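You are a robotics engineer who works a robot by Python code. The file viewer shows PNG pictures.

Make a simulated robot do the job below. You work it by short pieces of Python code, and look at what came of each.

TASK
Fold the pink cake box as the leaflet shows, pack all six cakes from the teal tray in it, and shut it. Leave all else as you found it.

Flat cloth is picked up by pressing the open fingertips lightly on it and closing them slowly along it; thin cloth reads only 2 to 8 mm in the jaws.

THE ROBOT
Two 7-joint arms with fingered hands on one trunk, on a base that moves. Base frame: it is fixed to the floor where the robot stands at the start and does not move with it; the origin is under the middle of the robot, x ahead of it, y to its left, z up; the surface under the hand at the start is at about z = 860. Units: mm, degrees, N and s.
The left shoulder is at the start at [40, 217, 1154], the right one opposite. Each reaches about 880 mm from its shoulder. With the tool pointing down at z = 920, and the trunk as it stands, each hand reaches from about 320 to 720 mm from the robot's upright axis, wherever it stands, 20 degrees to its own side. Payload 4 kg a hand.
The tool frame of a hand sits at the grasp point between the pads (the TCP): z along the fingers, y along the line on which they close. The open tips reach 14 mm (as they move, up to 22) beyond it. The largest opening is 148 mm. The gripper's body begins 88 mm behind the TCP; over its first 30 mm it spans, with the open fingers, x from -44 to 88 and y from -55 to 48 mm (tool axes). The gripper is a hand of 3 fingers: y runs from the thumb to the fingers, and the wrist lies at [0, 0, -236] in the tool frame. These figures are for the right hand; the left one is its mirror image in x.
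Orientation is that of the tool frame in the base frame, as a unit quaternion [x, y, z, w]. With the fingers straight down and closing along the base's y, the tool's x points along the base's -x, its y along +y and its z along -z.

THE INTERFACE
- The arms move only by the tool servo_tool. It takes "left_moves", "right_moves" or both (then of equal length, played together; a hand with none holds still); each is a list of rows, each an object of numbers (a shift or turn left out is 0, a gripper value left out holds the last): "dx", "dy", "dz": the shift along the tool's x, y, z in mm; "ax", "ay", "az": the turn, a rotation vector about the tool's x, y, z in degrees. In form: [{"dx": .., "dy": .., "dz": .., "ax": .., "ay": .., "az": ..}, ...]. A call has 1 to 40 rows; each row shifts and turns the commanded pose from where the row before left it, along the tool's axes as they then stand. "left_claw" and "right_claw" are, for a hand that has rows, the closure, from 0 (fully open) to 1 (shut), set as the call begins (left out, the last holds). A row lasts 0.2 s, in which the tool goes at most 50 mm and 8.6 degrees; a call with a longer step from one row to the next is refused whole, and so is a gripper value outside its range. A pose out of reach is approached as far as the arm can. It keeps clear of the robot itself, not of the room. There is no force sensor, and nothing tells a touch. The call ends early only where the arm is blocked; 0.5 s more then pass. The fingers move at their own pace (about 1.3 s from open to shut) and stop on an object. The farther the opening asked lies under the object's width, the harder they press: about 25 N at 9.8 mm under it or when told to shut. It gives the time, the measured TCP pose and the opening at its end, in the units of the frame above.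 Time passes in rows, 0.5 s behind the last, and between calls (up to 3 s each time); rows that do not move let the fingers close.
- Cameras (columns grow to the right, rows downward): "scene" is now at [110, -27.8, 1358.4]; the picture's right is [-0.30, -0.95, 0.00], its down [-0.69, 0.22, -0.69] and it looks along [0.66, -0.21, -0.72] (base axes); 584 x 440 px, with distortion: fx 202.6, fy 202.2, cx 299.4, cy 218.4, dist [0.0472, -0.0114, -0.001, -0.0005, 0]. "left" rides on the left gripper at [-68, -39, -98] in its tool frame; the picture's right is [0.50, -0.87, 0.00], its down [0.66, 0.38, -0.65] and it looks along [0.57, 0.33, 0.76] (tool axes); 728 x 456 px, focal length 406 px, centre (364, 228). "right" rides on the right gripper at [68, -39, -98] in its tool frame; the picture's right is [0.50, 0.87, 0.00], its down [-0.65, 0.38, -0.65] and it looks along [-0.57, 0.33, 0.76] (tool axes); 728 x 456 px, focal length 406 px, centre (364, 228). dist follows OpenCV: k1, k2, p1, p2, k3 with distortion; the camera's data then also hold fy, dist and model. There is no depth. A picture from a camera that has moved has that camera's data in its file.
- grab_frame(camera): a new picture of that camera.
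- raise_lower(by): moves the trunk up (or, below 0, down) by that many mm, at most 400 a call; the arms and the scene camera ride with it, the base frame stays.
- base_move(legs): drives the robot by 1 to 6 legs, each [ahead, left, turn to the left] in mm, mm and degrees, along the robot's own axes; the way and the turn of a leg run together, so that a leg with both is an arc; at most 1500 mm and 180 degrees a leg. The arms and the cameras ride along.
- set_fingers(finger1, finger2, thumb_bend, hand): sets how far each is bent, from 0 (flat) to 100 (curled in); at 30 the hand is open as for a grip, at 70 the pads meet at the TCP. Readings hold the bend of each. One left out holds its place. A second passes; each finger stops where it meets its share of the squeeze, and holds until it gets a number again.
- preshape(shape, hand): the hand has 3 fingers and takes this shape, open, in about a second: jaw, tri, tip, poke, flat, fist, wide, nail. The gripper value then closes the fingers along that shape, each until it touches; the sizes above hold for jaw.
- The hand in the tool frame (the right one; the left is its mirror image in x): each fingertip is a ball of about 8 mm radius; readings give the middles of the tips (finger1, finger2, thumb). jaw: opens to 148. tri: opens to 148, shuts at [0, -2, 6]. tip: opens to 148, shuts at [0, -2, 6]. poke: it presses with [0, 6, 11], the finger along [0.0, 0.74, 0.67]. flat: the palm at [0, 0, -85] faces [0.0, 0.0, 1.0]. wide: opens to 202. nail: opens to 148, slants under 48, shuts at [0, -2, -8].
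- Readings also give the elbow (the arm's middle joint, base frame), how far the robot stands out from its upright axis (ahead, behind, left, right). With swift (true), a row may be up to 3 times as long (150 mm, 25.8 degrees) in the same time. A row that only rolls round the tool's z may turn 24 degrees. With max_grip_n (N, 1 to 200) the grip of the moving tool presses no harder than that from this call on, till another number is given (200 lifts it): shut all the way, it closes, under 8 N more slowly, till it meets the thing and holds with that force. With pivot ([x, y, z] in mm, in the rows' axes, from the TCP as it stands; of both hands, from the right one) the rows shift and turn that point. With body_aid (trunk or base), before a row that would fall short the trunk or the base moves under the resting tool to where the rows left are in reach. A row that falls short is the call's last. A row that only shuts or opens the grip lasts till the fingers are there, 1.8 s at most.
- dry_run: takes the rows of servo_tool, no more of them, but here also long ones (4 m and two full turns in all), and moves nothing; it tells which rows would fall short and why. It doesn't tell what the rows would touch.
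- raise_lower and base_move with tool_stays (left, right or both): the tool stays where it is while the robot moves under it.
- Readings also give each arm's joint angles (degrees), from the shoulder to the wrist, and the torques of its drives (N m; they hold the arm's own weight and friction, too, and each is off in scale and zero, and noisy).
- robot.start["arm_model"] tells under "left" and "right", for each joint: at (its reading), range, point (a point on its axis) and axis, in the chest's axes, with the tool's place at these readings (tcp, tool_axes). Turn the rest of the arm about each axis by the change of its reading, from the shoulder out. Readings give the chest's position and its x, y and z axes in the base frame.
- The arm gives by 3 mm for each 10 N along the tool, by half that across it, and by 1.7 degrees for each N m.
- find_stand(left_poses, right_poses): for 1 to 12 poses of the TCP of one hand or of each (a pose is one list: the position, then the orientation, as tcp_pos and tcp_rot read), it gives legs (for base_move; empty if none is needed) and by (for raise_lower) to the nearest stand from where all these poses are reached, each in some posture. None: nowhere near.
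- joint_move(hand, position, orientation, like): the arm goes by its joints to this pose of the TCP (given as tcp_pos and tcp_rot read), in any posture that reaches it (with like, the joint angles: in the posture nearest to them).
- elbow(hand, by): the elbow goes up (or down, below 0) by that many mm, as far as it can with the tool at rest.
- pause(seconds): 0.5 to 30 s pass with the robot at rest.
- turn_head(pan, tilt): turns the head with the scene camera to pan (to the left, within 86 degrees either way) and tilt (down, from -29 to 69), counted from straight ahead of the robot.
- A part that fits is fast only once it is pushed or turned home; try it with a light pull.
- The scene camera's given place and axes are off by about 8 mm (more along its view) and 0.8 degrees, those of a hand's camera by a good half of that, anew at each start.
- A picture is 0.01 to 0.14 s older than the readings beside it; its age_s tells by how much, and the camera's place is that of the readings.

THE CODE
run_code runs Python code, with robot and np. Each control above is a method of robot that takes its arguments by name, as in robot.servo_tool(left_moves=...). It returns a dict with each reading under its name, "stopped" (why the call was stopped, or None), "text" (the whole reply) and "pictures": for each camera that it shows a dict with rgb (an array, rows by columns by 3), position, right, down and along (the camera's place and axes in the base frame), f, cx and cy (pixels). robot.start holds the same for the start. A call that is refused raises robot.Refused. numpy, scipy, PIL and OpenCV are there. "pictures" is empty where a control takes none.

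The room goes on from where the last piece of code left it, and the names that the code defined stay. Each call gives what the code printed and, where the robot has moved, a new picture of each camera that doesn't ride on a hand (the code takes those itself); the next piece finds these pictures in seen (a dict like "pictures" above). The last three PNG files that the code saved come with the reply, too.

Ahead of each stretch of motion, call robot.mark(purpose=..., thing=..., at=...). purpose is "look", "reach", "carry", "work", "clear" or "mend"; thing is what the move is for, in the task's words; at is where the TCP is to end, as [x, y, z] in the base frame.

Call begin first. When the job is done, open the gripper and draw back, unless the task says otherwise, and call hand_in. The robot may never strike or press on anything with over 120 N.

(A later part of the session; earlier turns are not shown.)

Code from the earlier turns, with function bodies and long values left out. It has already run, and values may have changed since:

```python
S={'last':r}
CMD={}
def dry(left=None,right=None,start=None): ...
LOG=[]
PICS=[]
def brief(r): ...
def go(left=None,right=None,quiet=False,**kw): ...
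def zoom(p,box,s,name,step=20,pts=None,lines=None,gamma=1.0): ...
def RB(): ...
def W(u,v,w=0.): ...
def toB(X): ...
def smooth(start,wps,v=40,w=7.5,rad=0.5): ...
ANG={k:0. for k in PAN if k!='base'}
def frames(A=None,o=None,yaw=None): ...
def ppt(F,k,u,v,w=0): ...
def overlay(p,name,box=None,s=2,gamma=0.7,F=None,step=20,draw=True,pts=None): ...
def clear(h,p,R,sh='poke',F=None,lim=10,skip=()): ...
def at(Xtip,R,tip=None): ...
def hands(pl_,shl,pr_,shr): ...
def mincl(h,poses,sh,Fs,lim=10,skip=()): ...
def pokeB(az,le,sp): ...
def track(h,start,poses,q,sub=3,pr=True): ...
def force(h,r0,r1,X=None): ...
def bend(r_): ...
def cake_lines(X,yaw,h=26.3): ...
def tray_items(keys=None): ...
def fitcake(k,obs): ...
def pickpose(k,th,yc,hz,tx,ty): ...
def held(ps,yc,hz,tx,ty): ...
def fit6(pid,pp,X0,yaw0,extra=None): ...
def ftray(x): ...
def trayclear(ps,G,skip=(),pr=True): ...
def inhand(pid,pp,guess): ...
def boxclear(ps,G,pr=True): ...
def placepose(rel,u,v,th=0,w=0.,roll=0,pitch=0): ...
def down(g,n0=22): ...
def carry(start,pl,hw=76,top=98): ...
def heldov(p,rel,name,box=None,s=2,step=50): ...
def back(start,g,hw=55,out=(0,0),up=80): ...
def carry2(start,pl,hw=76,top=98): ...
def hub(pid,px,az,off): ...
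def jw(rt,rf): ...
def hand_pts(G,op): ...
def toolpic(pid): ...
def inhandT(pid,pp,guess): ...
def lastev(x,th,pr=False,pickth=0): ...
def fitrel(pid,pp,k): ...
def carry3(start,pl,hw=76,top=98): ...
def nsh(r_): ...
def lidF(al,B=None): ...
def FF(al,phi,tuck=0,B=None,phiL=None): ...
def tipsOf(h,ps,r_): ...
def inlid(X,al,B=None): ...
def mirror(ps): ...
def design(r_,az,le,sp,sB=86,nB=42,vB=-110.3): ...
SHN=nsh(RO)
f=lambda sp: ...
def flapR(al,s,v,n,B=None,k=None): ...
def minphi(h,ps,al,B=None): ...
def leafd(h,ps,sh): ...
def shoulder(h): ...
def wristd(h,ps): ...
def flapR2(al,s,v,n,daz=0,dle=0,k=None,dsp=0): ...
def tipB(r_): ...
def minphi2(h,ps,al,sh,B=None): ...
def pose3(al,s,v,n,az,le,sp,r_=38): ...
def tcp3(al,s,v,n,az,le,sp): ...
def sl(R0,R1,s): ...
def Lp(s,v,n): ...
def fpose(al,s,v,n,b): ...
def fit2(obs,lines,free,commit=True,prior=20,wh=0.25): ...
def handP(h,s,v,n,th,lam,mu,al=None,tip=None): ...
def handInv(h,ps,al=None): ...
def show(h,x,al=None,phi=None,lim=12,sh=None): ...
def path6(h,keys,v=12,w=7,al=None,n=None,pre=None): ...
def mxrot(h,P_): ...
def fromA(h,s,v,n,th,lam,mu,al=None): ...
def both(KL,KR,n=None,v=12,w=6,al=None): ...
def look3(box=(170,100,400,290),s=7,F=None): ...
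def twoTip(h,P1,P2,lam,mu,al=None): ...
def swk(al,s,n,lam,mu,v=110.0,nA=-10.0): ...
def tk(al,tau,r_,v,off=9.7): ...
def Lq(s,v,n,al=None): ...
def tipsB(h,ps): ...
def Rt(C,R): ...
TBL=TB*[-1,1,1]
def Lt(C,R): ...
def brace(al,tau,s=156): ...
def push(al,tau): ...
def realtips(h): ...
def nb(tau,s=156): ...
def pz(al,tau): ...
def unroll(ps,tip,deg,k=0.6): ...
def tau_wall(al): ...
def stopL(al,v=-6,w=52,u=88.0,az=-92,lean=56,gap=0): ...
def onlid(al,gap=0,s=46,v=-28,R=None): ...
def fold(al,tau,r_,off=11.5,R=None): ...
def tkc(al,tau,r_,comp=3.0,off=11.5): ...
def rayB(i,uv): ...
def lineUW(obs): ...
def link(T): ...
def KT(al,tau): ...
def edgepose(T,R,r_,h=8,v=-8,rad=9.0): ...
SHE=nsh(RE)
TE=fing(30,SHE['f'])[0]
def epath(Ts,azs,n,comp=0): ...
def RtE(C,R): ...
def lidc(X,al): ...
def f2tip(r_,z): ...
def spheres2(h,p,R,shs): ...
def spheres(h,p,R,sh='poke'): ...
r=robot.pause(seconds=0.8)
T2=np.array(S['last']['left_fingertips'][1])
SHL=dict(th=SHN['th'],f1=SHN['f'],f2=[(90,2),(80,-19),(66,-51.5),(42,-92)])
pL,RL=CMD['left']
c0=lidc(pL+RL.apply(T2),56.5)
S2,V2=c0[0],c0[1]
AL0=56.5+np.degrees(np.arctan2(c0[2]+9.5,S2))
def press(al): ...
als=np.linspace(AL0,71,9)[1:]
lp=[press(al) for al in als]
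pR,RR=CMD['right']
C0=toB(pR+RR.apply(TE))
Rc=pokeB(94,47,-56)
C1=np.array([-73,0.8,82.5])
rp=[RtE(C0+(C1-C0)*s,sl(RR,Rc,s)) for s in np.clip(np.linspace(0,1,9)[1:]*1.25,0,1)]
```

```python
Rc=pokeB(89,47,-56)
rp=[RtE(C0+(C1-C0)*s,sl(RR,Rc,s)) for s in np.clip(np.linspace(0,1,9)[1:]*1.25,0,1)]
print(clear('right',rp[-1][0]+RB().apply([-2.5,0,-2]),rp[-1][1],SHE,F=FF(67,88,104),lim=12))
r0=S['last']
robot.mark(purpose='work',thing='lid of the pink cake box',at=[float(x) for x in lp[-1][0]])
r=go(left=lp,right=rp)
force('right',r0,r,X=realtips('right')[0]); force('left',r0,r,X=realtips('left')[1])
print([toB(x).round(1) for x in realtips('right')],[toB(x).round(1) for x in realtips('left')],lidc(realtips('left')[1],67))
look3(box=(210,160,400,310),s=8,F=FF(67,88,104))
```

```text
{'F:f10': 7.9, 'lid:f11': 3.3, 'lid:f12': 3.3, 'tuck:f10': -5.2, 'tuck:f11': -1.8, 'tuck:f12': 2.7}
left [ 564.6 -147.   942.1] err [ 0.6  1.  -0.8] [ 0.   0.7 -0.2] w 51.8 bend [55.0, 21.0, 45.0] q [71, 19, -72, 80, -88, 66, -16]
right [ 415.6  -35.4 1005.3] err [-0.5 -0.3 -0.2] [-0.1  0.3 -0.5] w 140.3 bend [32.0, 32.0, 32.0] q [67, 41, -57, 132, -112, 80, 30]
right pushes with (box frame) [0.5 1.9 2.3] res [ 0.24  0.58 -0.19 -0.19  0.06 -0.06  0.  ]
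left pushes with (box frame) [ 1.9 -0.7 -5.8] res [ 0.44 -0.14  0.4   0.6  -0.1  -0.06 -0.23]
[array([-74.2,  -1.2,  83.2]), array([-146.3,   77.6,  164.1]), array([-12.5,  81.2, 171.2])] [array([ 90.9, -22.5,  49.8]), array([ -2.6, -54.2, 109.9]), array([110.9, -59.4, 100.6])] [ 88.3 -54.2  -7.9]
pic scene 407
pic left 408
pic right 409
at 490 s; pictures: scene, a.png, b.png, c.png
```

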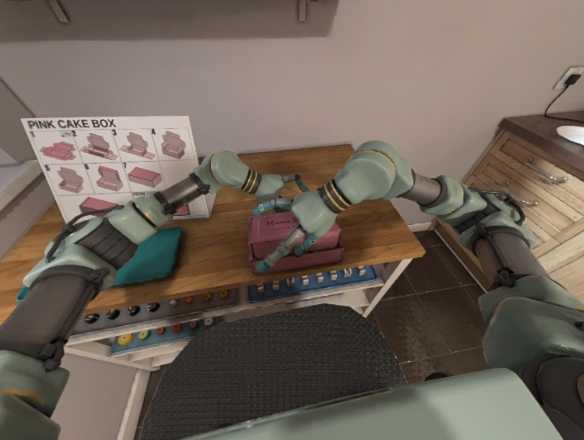

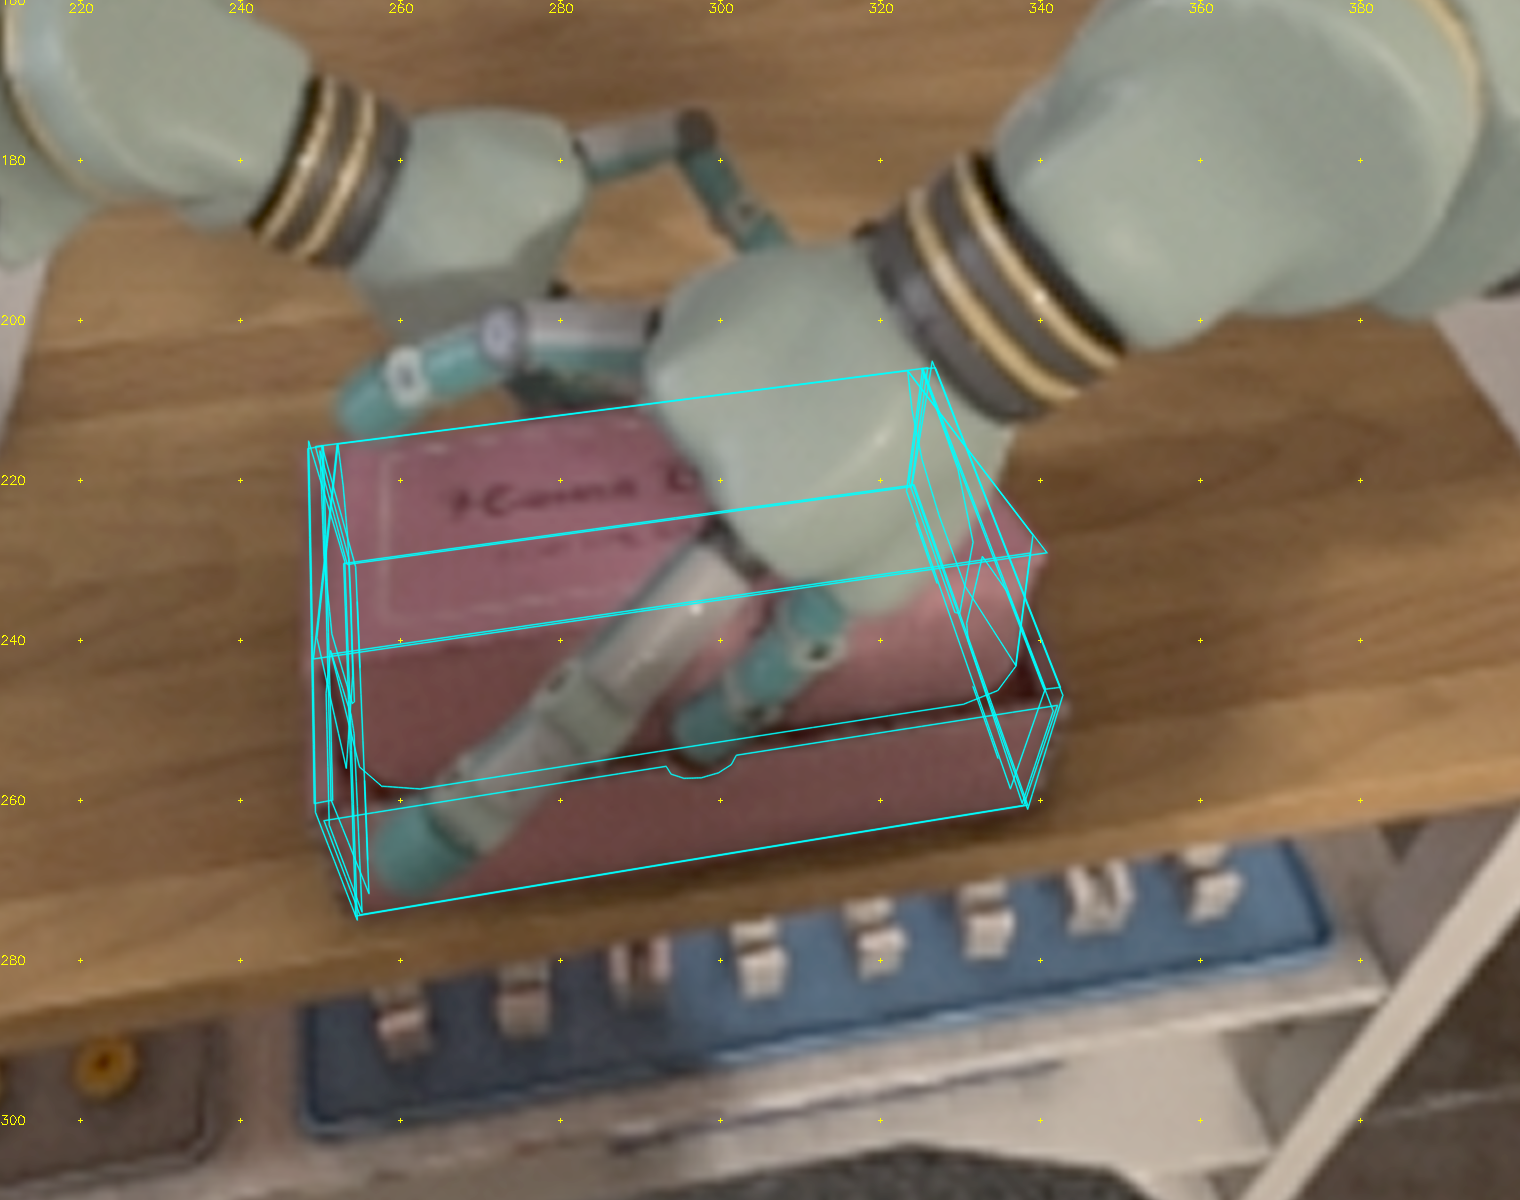

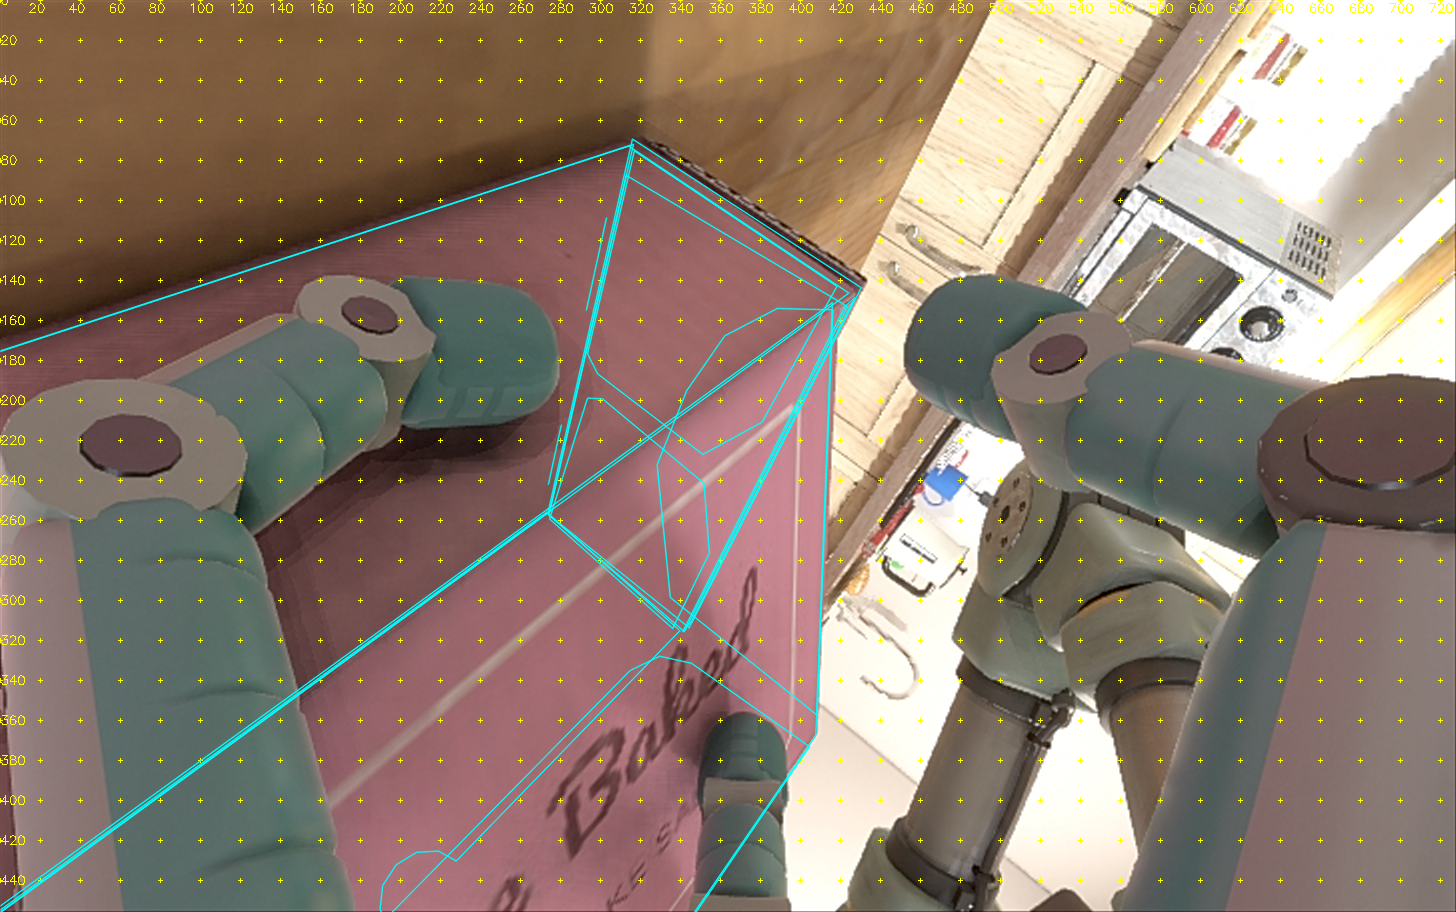

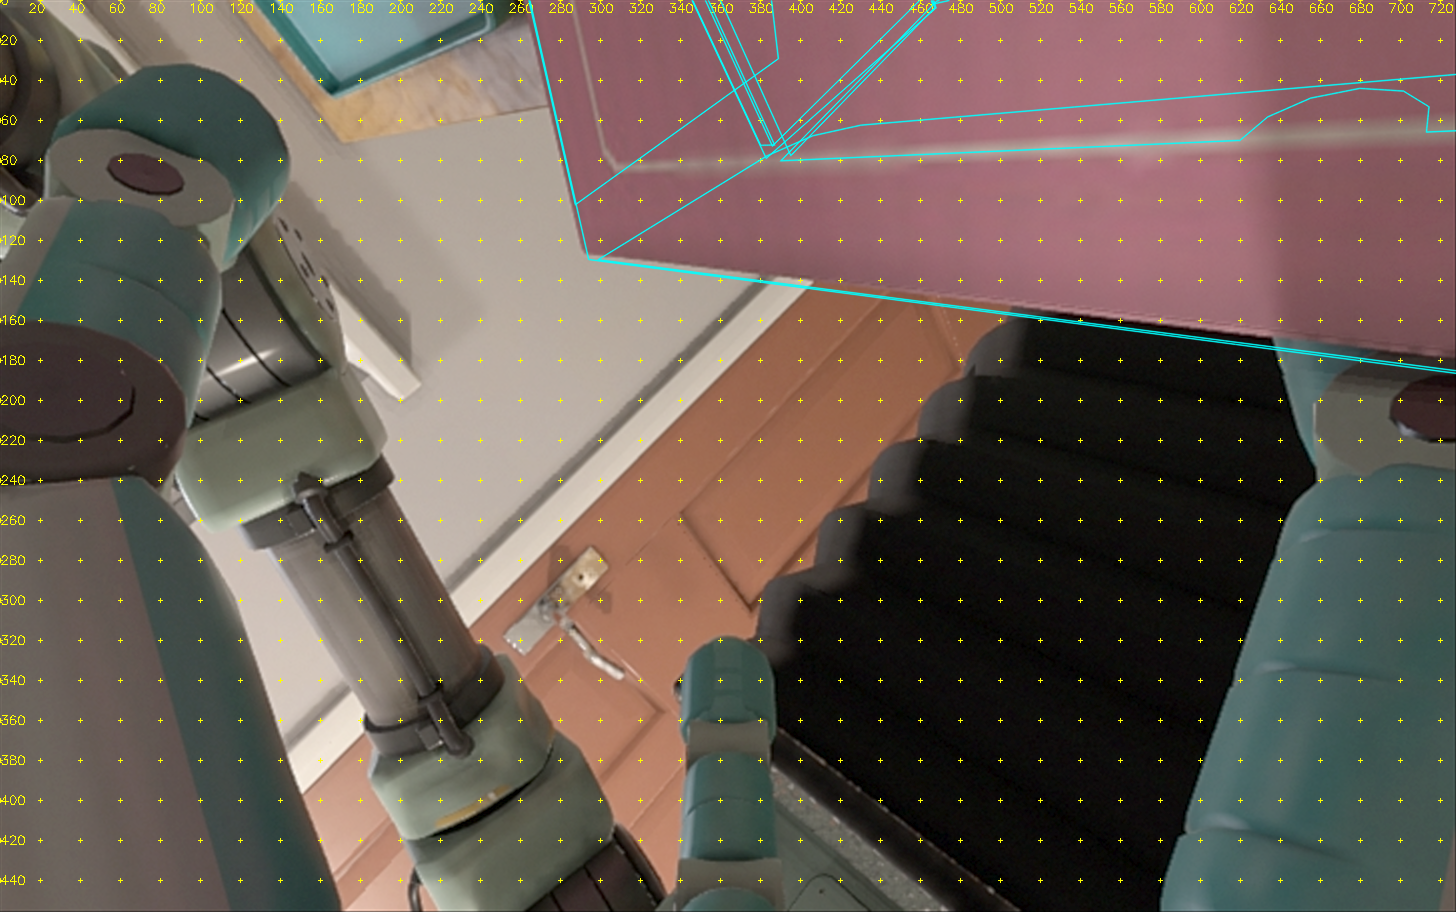

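```python
pR,RR=CMD['right']; C0=toB(pR+RR.apply(TE)); print(C0)
hold=[RtE(C0+[-0.5,0,0.3],RR),RtE(C0+[-1.5,0,0.8],RR),RtE(C0+[-4,0,1.5],RR)]
Rr=pokeB(80,35,-56)
out=smooth(hold[-1],[RtE(C0+[-26,-4,8],RR)+(11,),RtE(np.array([-105,-70,135]),sl(RR,Rr,0.4))+(35,),RtE(np.array([-85,-215,175]),Rr)+(45,)],v=40)
rp=hold+out
lp=[press(al) for al in (72.8,74.6,75.6)]
lp+= [lp[-1]]*(len(rp)-len(lp))
for ps in rp: print(toB(ps[0]+ps[1].apply(TE)).round(), end=' ')
print(); print(mincl('right',out[1:],SHE,FF(73,88,97),lim=15)); print(min(hands(x,SHL,y,SHE) for x,y in zip(lp,rp)))
print(mxrot('right',rp)); dry(left=lp,right=rp); print(rp[-1][0])
_=track('right',CMD['right'],rp[3::3]+[rp[-1]],S['last']['right_joint angles'])
```

```text
[-73.    0.8  82.5]
[-73.   1.  83.] [-74.   1.  83.] [-77.   1.  84.] [-82.  -0.  85.] [-91.  -2.  88.] [-99. -12.  96.] [-102.  -39.  114.] [-104.  -71.  133.] [ -99. -111.  146.] [ -93. -153.  158.] [ -88. -195.  169.] [ -85. -215.  175.] 
{'lid:f10': 14.4, 'lid:f11': 13.7, 'tuck:f10': 8.1, 'tuck:f11': 11.9}
(53.1, 'f21', 'cam')
2.6629027935710106
every row is in reach
left fingertips at the last pose, as now bent (base frame): [[576.0, -132.0, 912.0], [474.0, -146.0, 963.0], [586.0, -170.0, 964.0]]
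right fingertips at the last pose, as now bent (base frame): [[375.0, -298.0, 1038.0], [331.0, -187.0, 1101.0], [462.0, -219.0, 1107.0]]
[ 389.12800404 -237.48764895 1086.59063805]
(89, 47, -56) [67, 41, -57, 132, -111, 80, 29] 0.0 [ 302. -447. 1055.]
(87, 44, -56) [71, 47, -53, 137, -106, 84, 32] 0.0 [ 284. -472. 1082.]
(83, 38, -56) [77, 61, -49, 130, -96, 95, 16] 0.0 [ 212. -524. 1128.]
(80, 35, -56) [80, 68, -49, 124, -94, 102, 5] 0.0 [ 176. -539. 1144.]
at 490 s; pictures: scene
```

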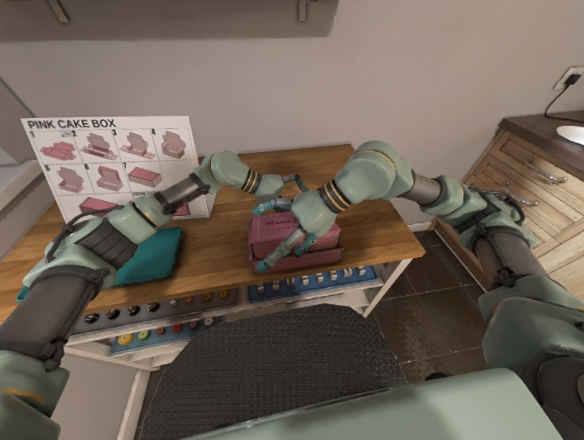

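```python
robot.mark(purpose='work',thing='lid of the pink cake box',at=[float(x) for x in lp[-1][0]])
r=go(left=lp,right=rp)
force('left',r0,r,X=realtips('left')[1])
print([toB(x).round(1) for x in realtips('left')],lidc(realtips('left')[1],73))
look3(box=(220,170,380,295),s=10,F=FF(73,88,96))
```

```text
left [ 563.7 -150.4  941.7] err [ 1.   1.4 -1. ] [0.3 0.1 0. ] w 51.8 bend [56.0, 23.0, 45.0] q [71, 19, -72, 81, -90, 64, -19]
right [ 388.6 -236.9 1085.6] err [-0.5  0.6 -1. ] [0.1 0.  0.3] w 140.9 bend [32.0, 32.0, 32.0] q [80, 68, -49, 126, -94, 102, 7]
left pushes with (box frame) [ 2.9  1.2 -0.3] res [ 0.14 -0.02  0.39  0.6  -0.15  0.01 -0.  ]
[array([ 93.8, -26.5,  50.1]), array([ -5.4, -53.7,  97.6]), array([108. , -63.9, 102.4])] [ 86.1 -53.7  -4.5]
pic scene 410
pic left 411
pic right 412
at 493 s; pictures: scene, a.png, b.png, c.png
```

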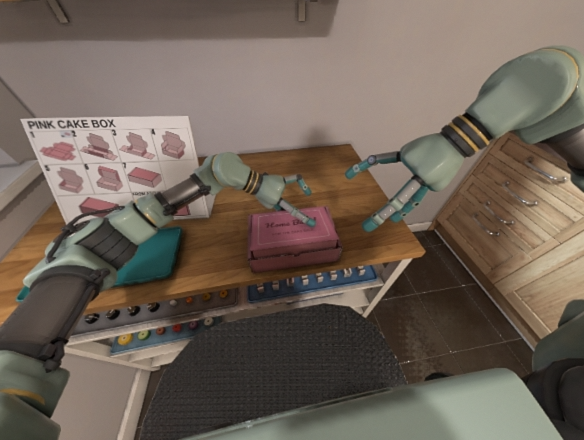

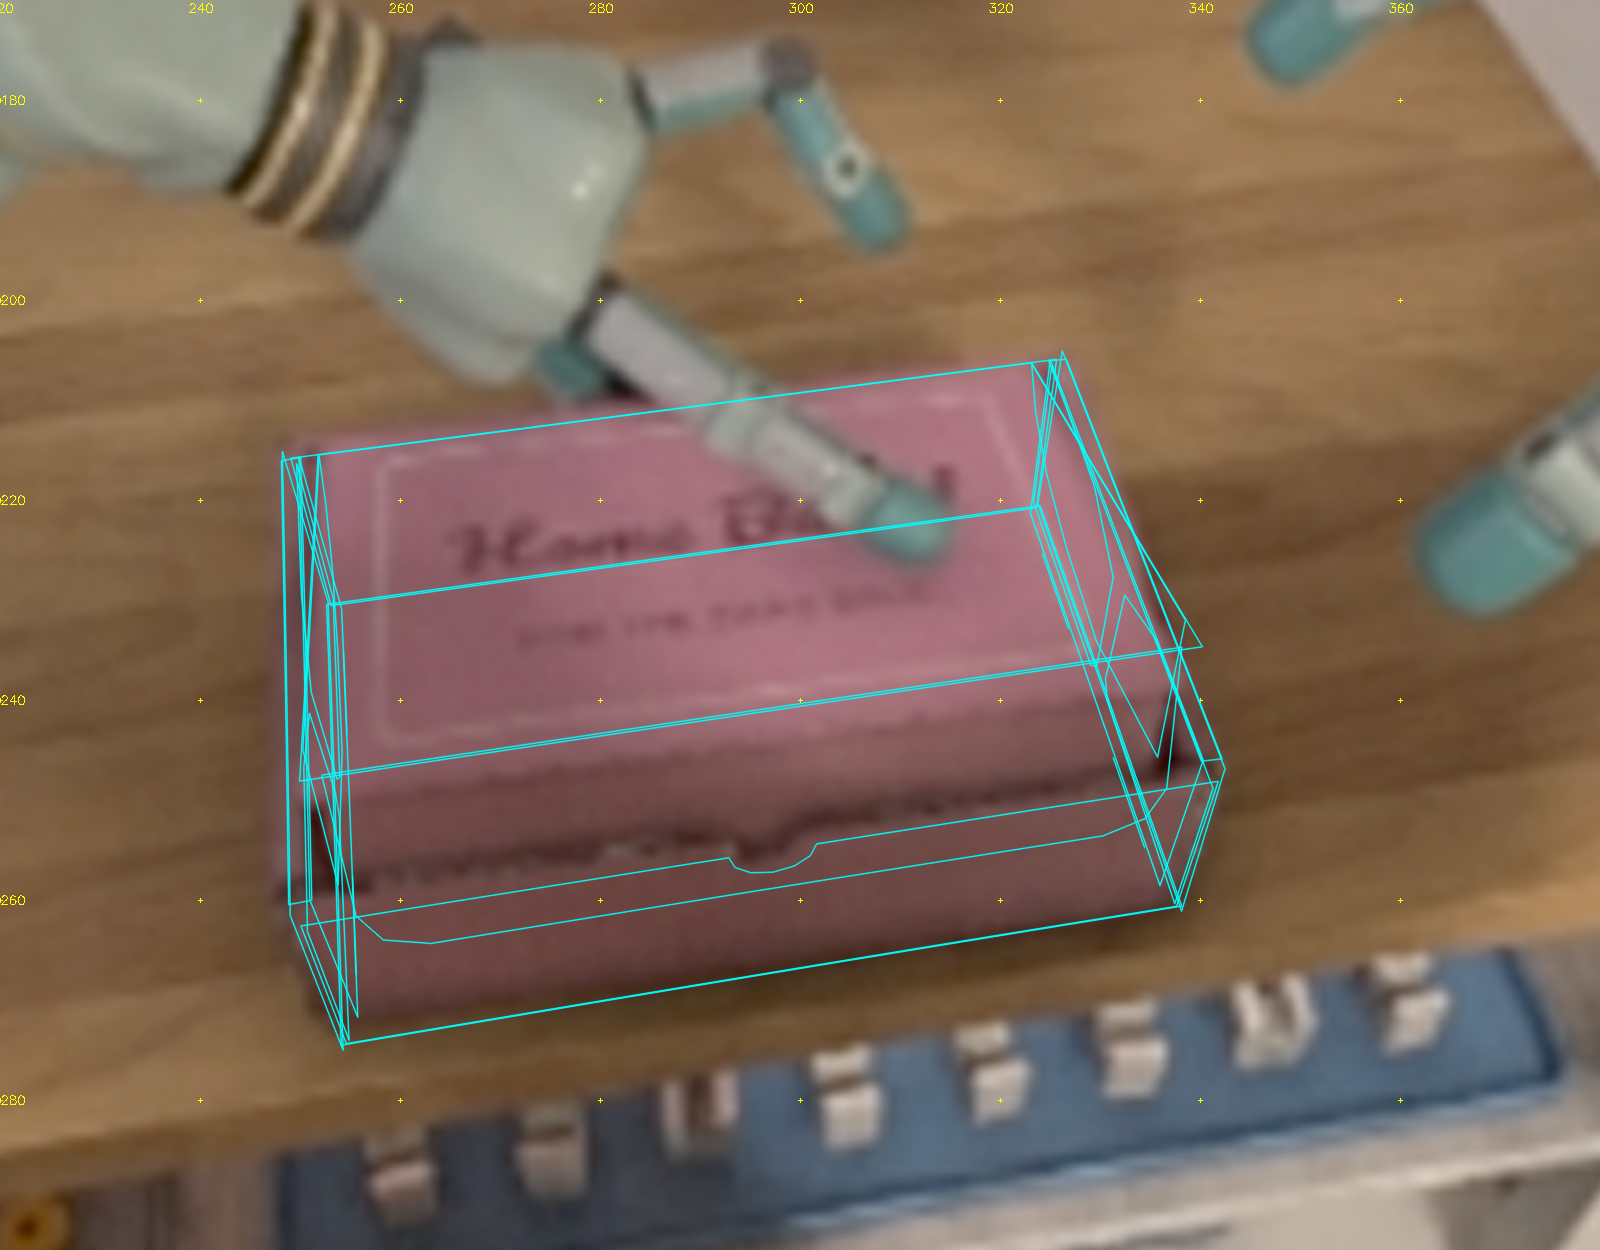

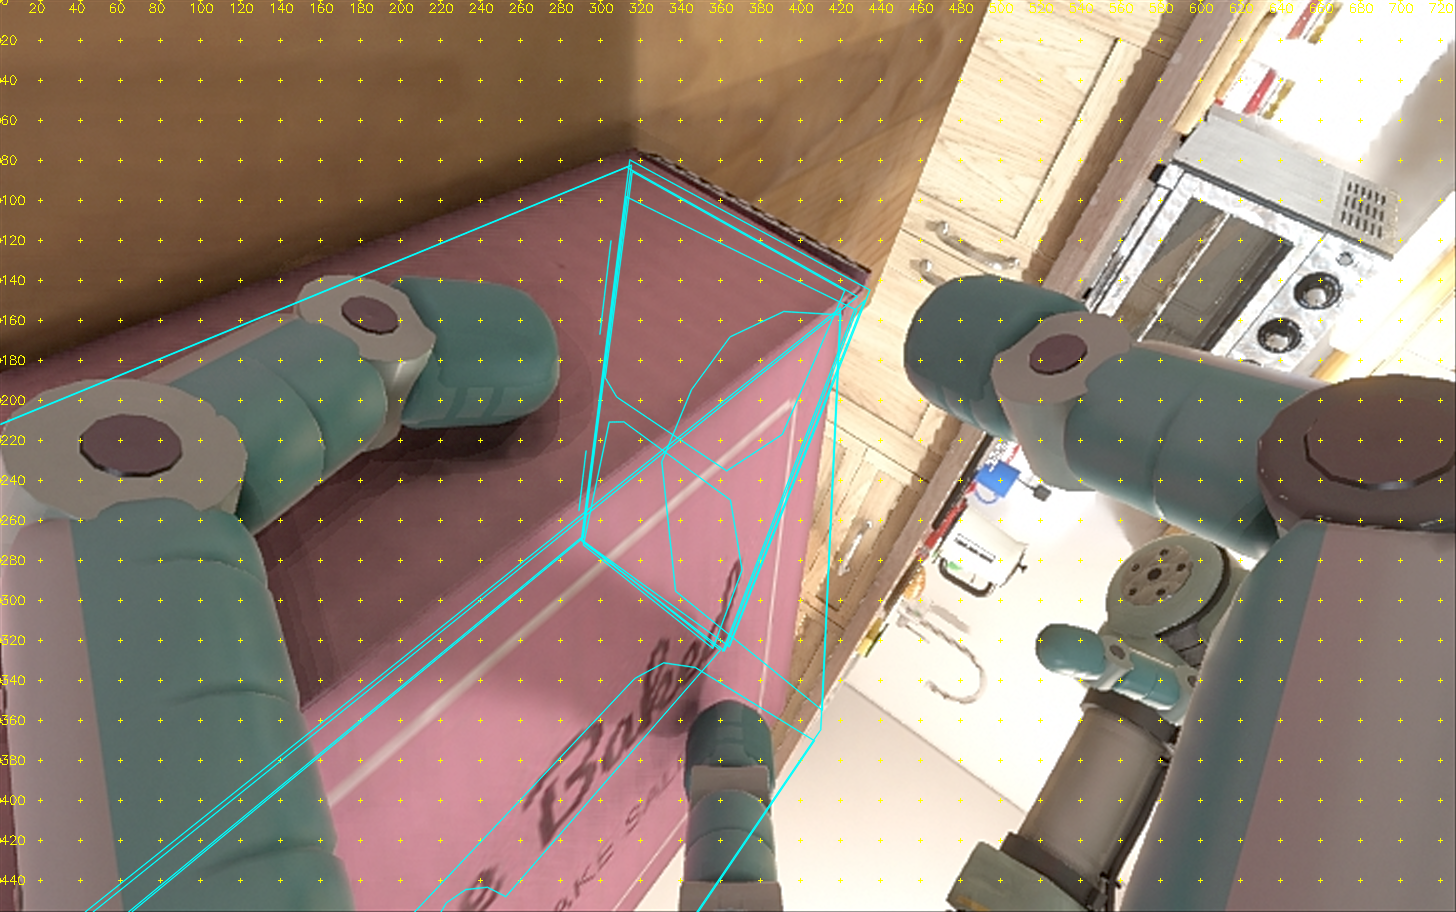

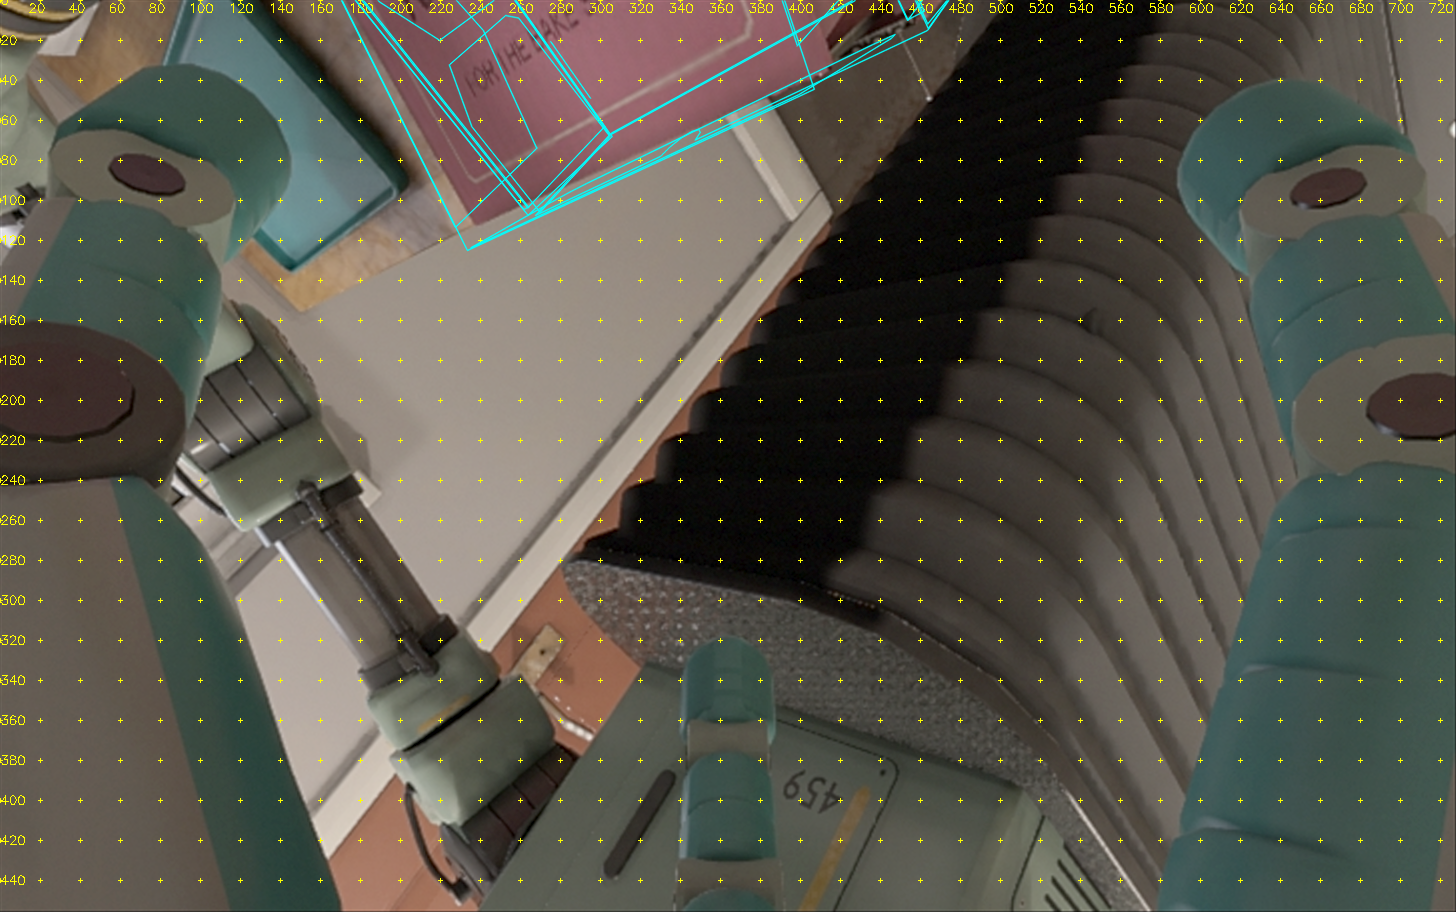

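```python
zoom(PICS[410],(235,195,355,285),13,'a.png',step=10,gamma=0.6)
zoom(PICS[411],(0,60,480,456),3,'b.png',step=20,gamma=0.7)
zoom(PICS[412],(160,0,500,140),5,'c.png',step=20,gamma=0.6)
```

```text
at 493 s; pictures: a.png, b.png, c.png
```

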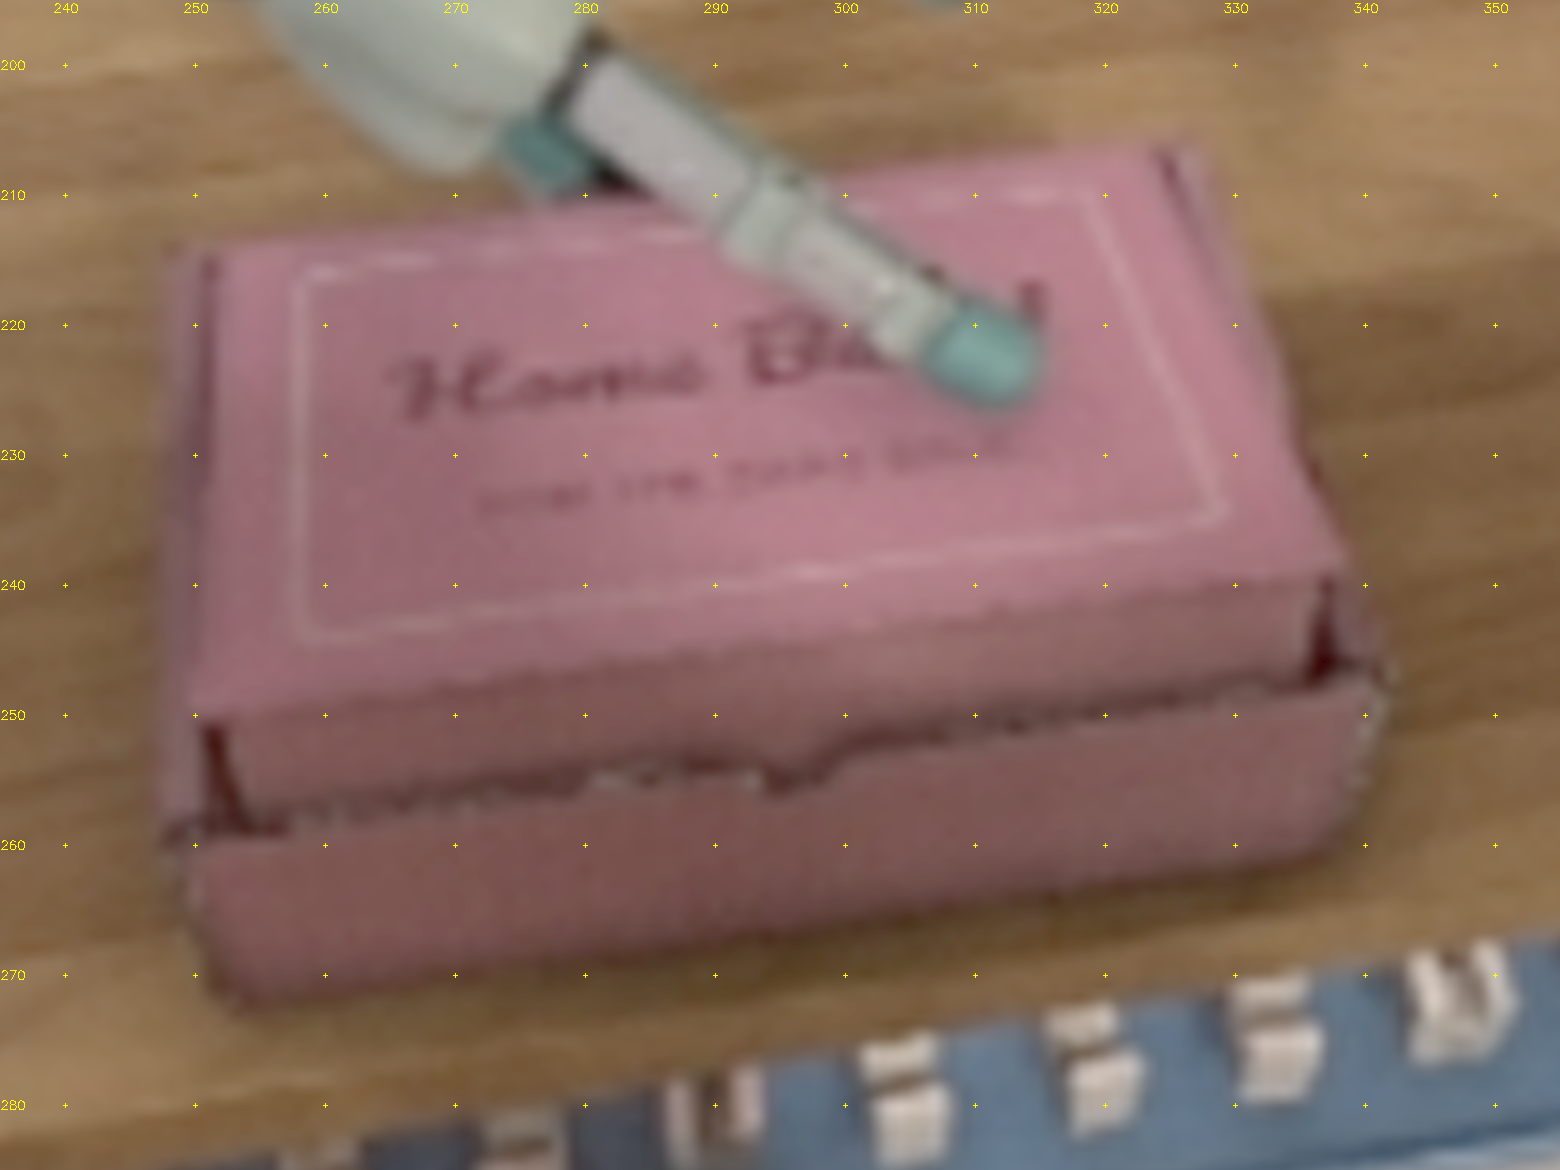

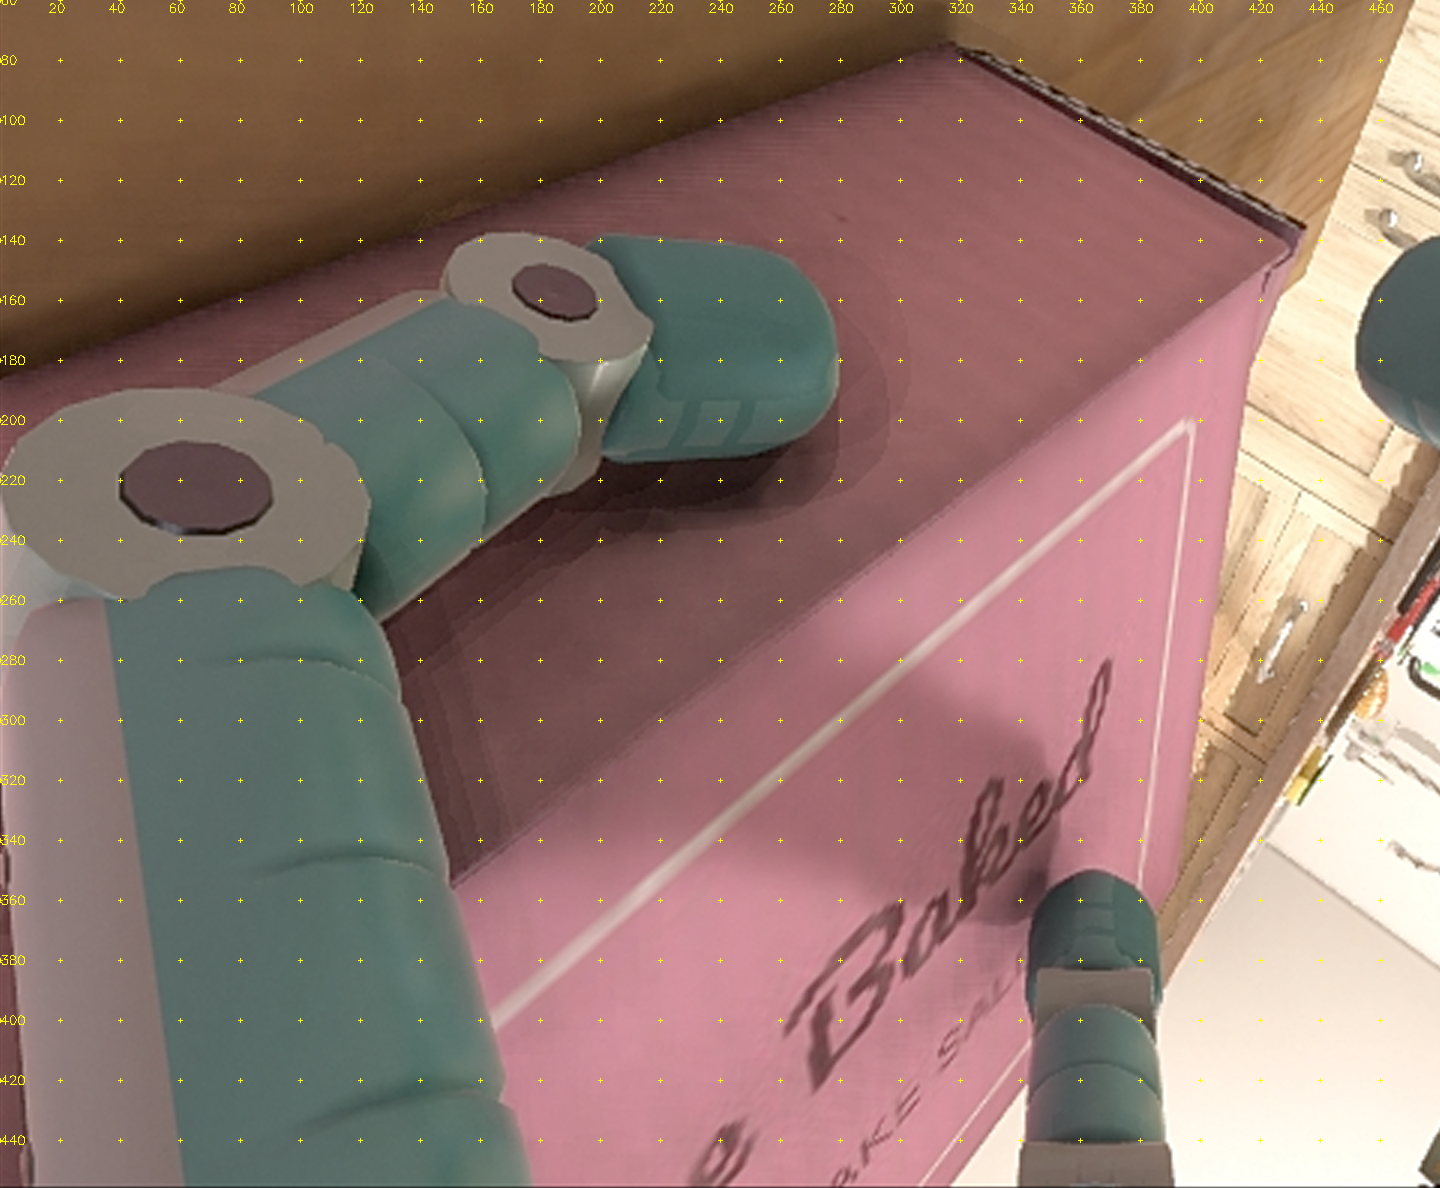

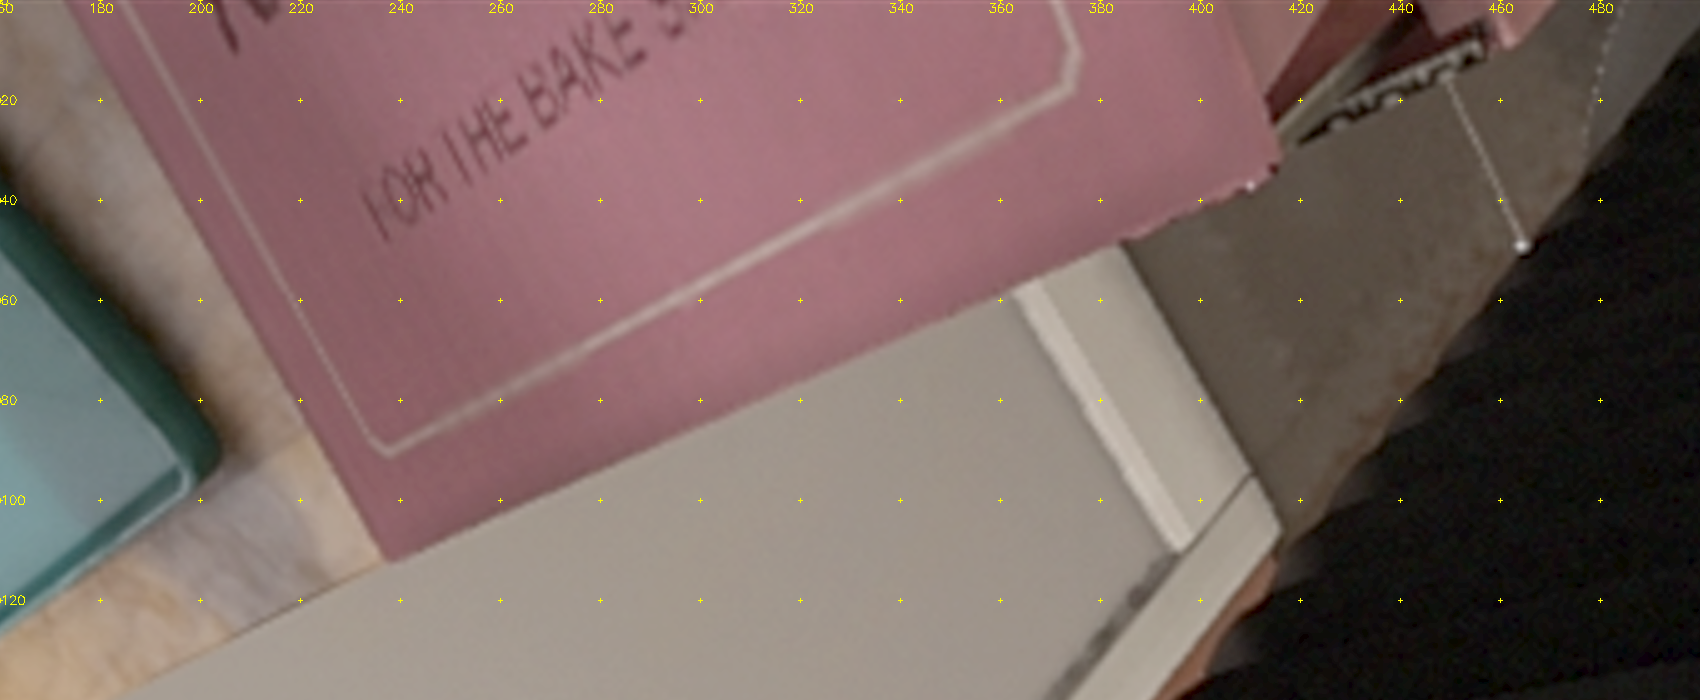

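```python
obs={410:{('lid',296,107):(250.3,250.7),('lid',296,-107):(338.6,238.5),('B',144.5,115):(247.7,213.8),('B',144.5,-115):(327,205.6),('base',-77,115):(252.7,272.3),('base',-77,-115):(337.7,260.5),('F',-144,-114.7):(341.5,246.7),('F',-144,114.7):(248.6,260)},
     411:{('base',77,-115):(317,74.5),('B',144.5,-115):(434,135.5),('lid',296,-107):(391,356)},
     412:{('lid',296,107):(237.5,112.5),('lid',296,-107):(416,33),('F',-144,-114.7):(459,11)}}
lines=[(410,'F',(-144,100),(-144,-100),[(280,255.3),(310,251),(330,248.3)]),
       (411,'lid',(150,-107),(296,-107),[(414,190),(401,280)]),
       (411,'lid',(296,100),(296,-100),[(342,415),(312,455)]),
       (411,'base',(77,100),(77,-100),[(20,179),(200,116)])]
ANG['lid']=78; ANG['tuck']=95
_=fit2(obs,lines,['x','y','yaw','lid','pitch','B','F'],commit=False)
_=fit2(obs,lines,['x','y','yaw','lid','F'],commit=True)
F=frames()
print('K',toB(ppt(F,'lid',296,0)).round(1),'rim',toB(ppt(F,'F',-144,30)).round(1))
print([toB(x).round(1) for x in realtips('left')],lidc(realtips('left')[1],ANG['lid']),lidc(CMD['left'][0]+CMD['left'][1].apply(T2),ANG['lid']))
overlay(PICS[410],'a.png',(235,195,355,285),13,step=10)
```

```text
res [-0.1, -0.6, -0.0, -0.0, 1.7, 0.1, -1.2, -0.3, 0.9, -0.3, -0.8, -0.5, -0.8, 0.3, 0.5, -0.5, -0.3, -0.0, -0.7, 1.1, -0.2, -0.8, 0.6, -0.2, 0.4, -0.4, -0.4, 0.2, 0.0, -0.2, -0.1, 0.3, 0.1, -0.3, -0.3, -0.4, 0.0]
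[492.4 -93.8 861.8] -8.19 {'F': 86.5, 'B': 90.2, 'lid': 78.9, 'pitch': -0.6} alpha 79.1 T [-125.4    8.2    0. ]
res [-0.2, -0.5, -0.1, 0.0, 1.6, -0.1, -1.2, -0.5, 0.8, -0.2, -0.9, -0.5, -1.0, 0.4, 0.5, -0.3, -0.1, -0.1, -0.4, 1.4, -0.3, -0.7, 0.6, -0.2, 0.3, -0.4, -0.4, -0.1, -0.1, -0.3, -0.2, 0.6, 0.2, -0.3, -0.3, -0.5, -0.0]
[492.9 -93.6 861.8] -8.16 {'F': 87.0, 'lid': 78.8} alpha 78.8 T [-124.9    8.4    0. ]
K [-72.7   0.   97.1] rim [-79.2  30.   67.5]
[array([ 88.5, -25.1,  50.1]), array([-10. , -54.5,  97.6]), array([103.6, -62.2, 102.4])] [ 89.7 -54.5 -12.3] [ 90.3 -55.4 -13.5]
at 493 s; pictures: a.png
```

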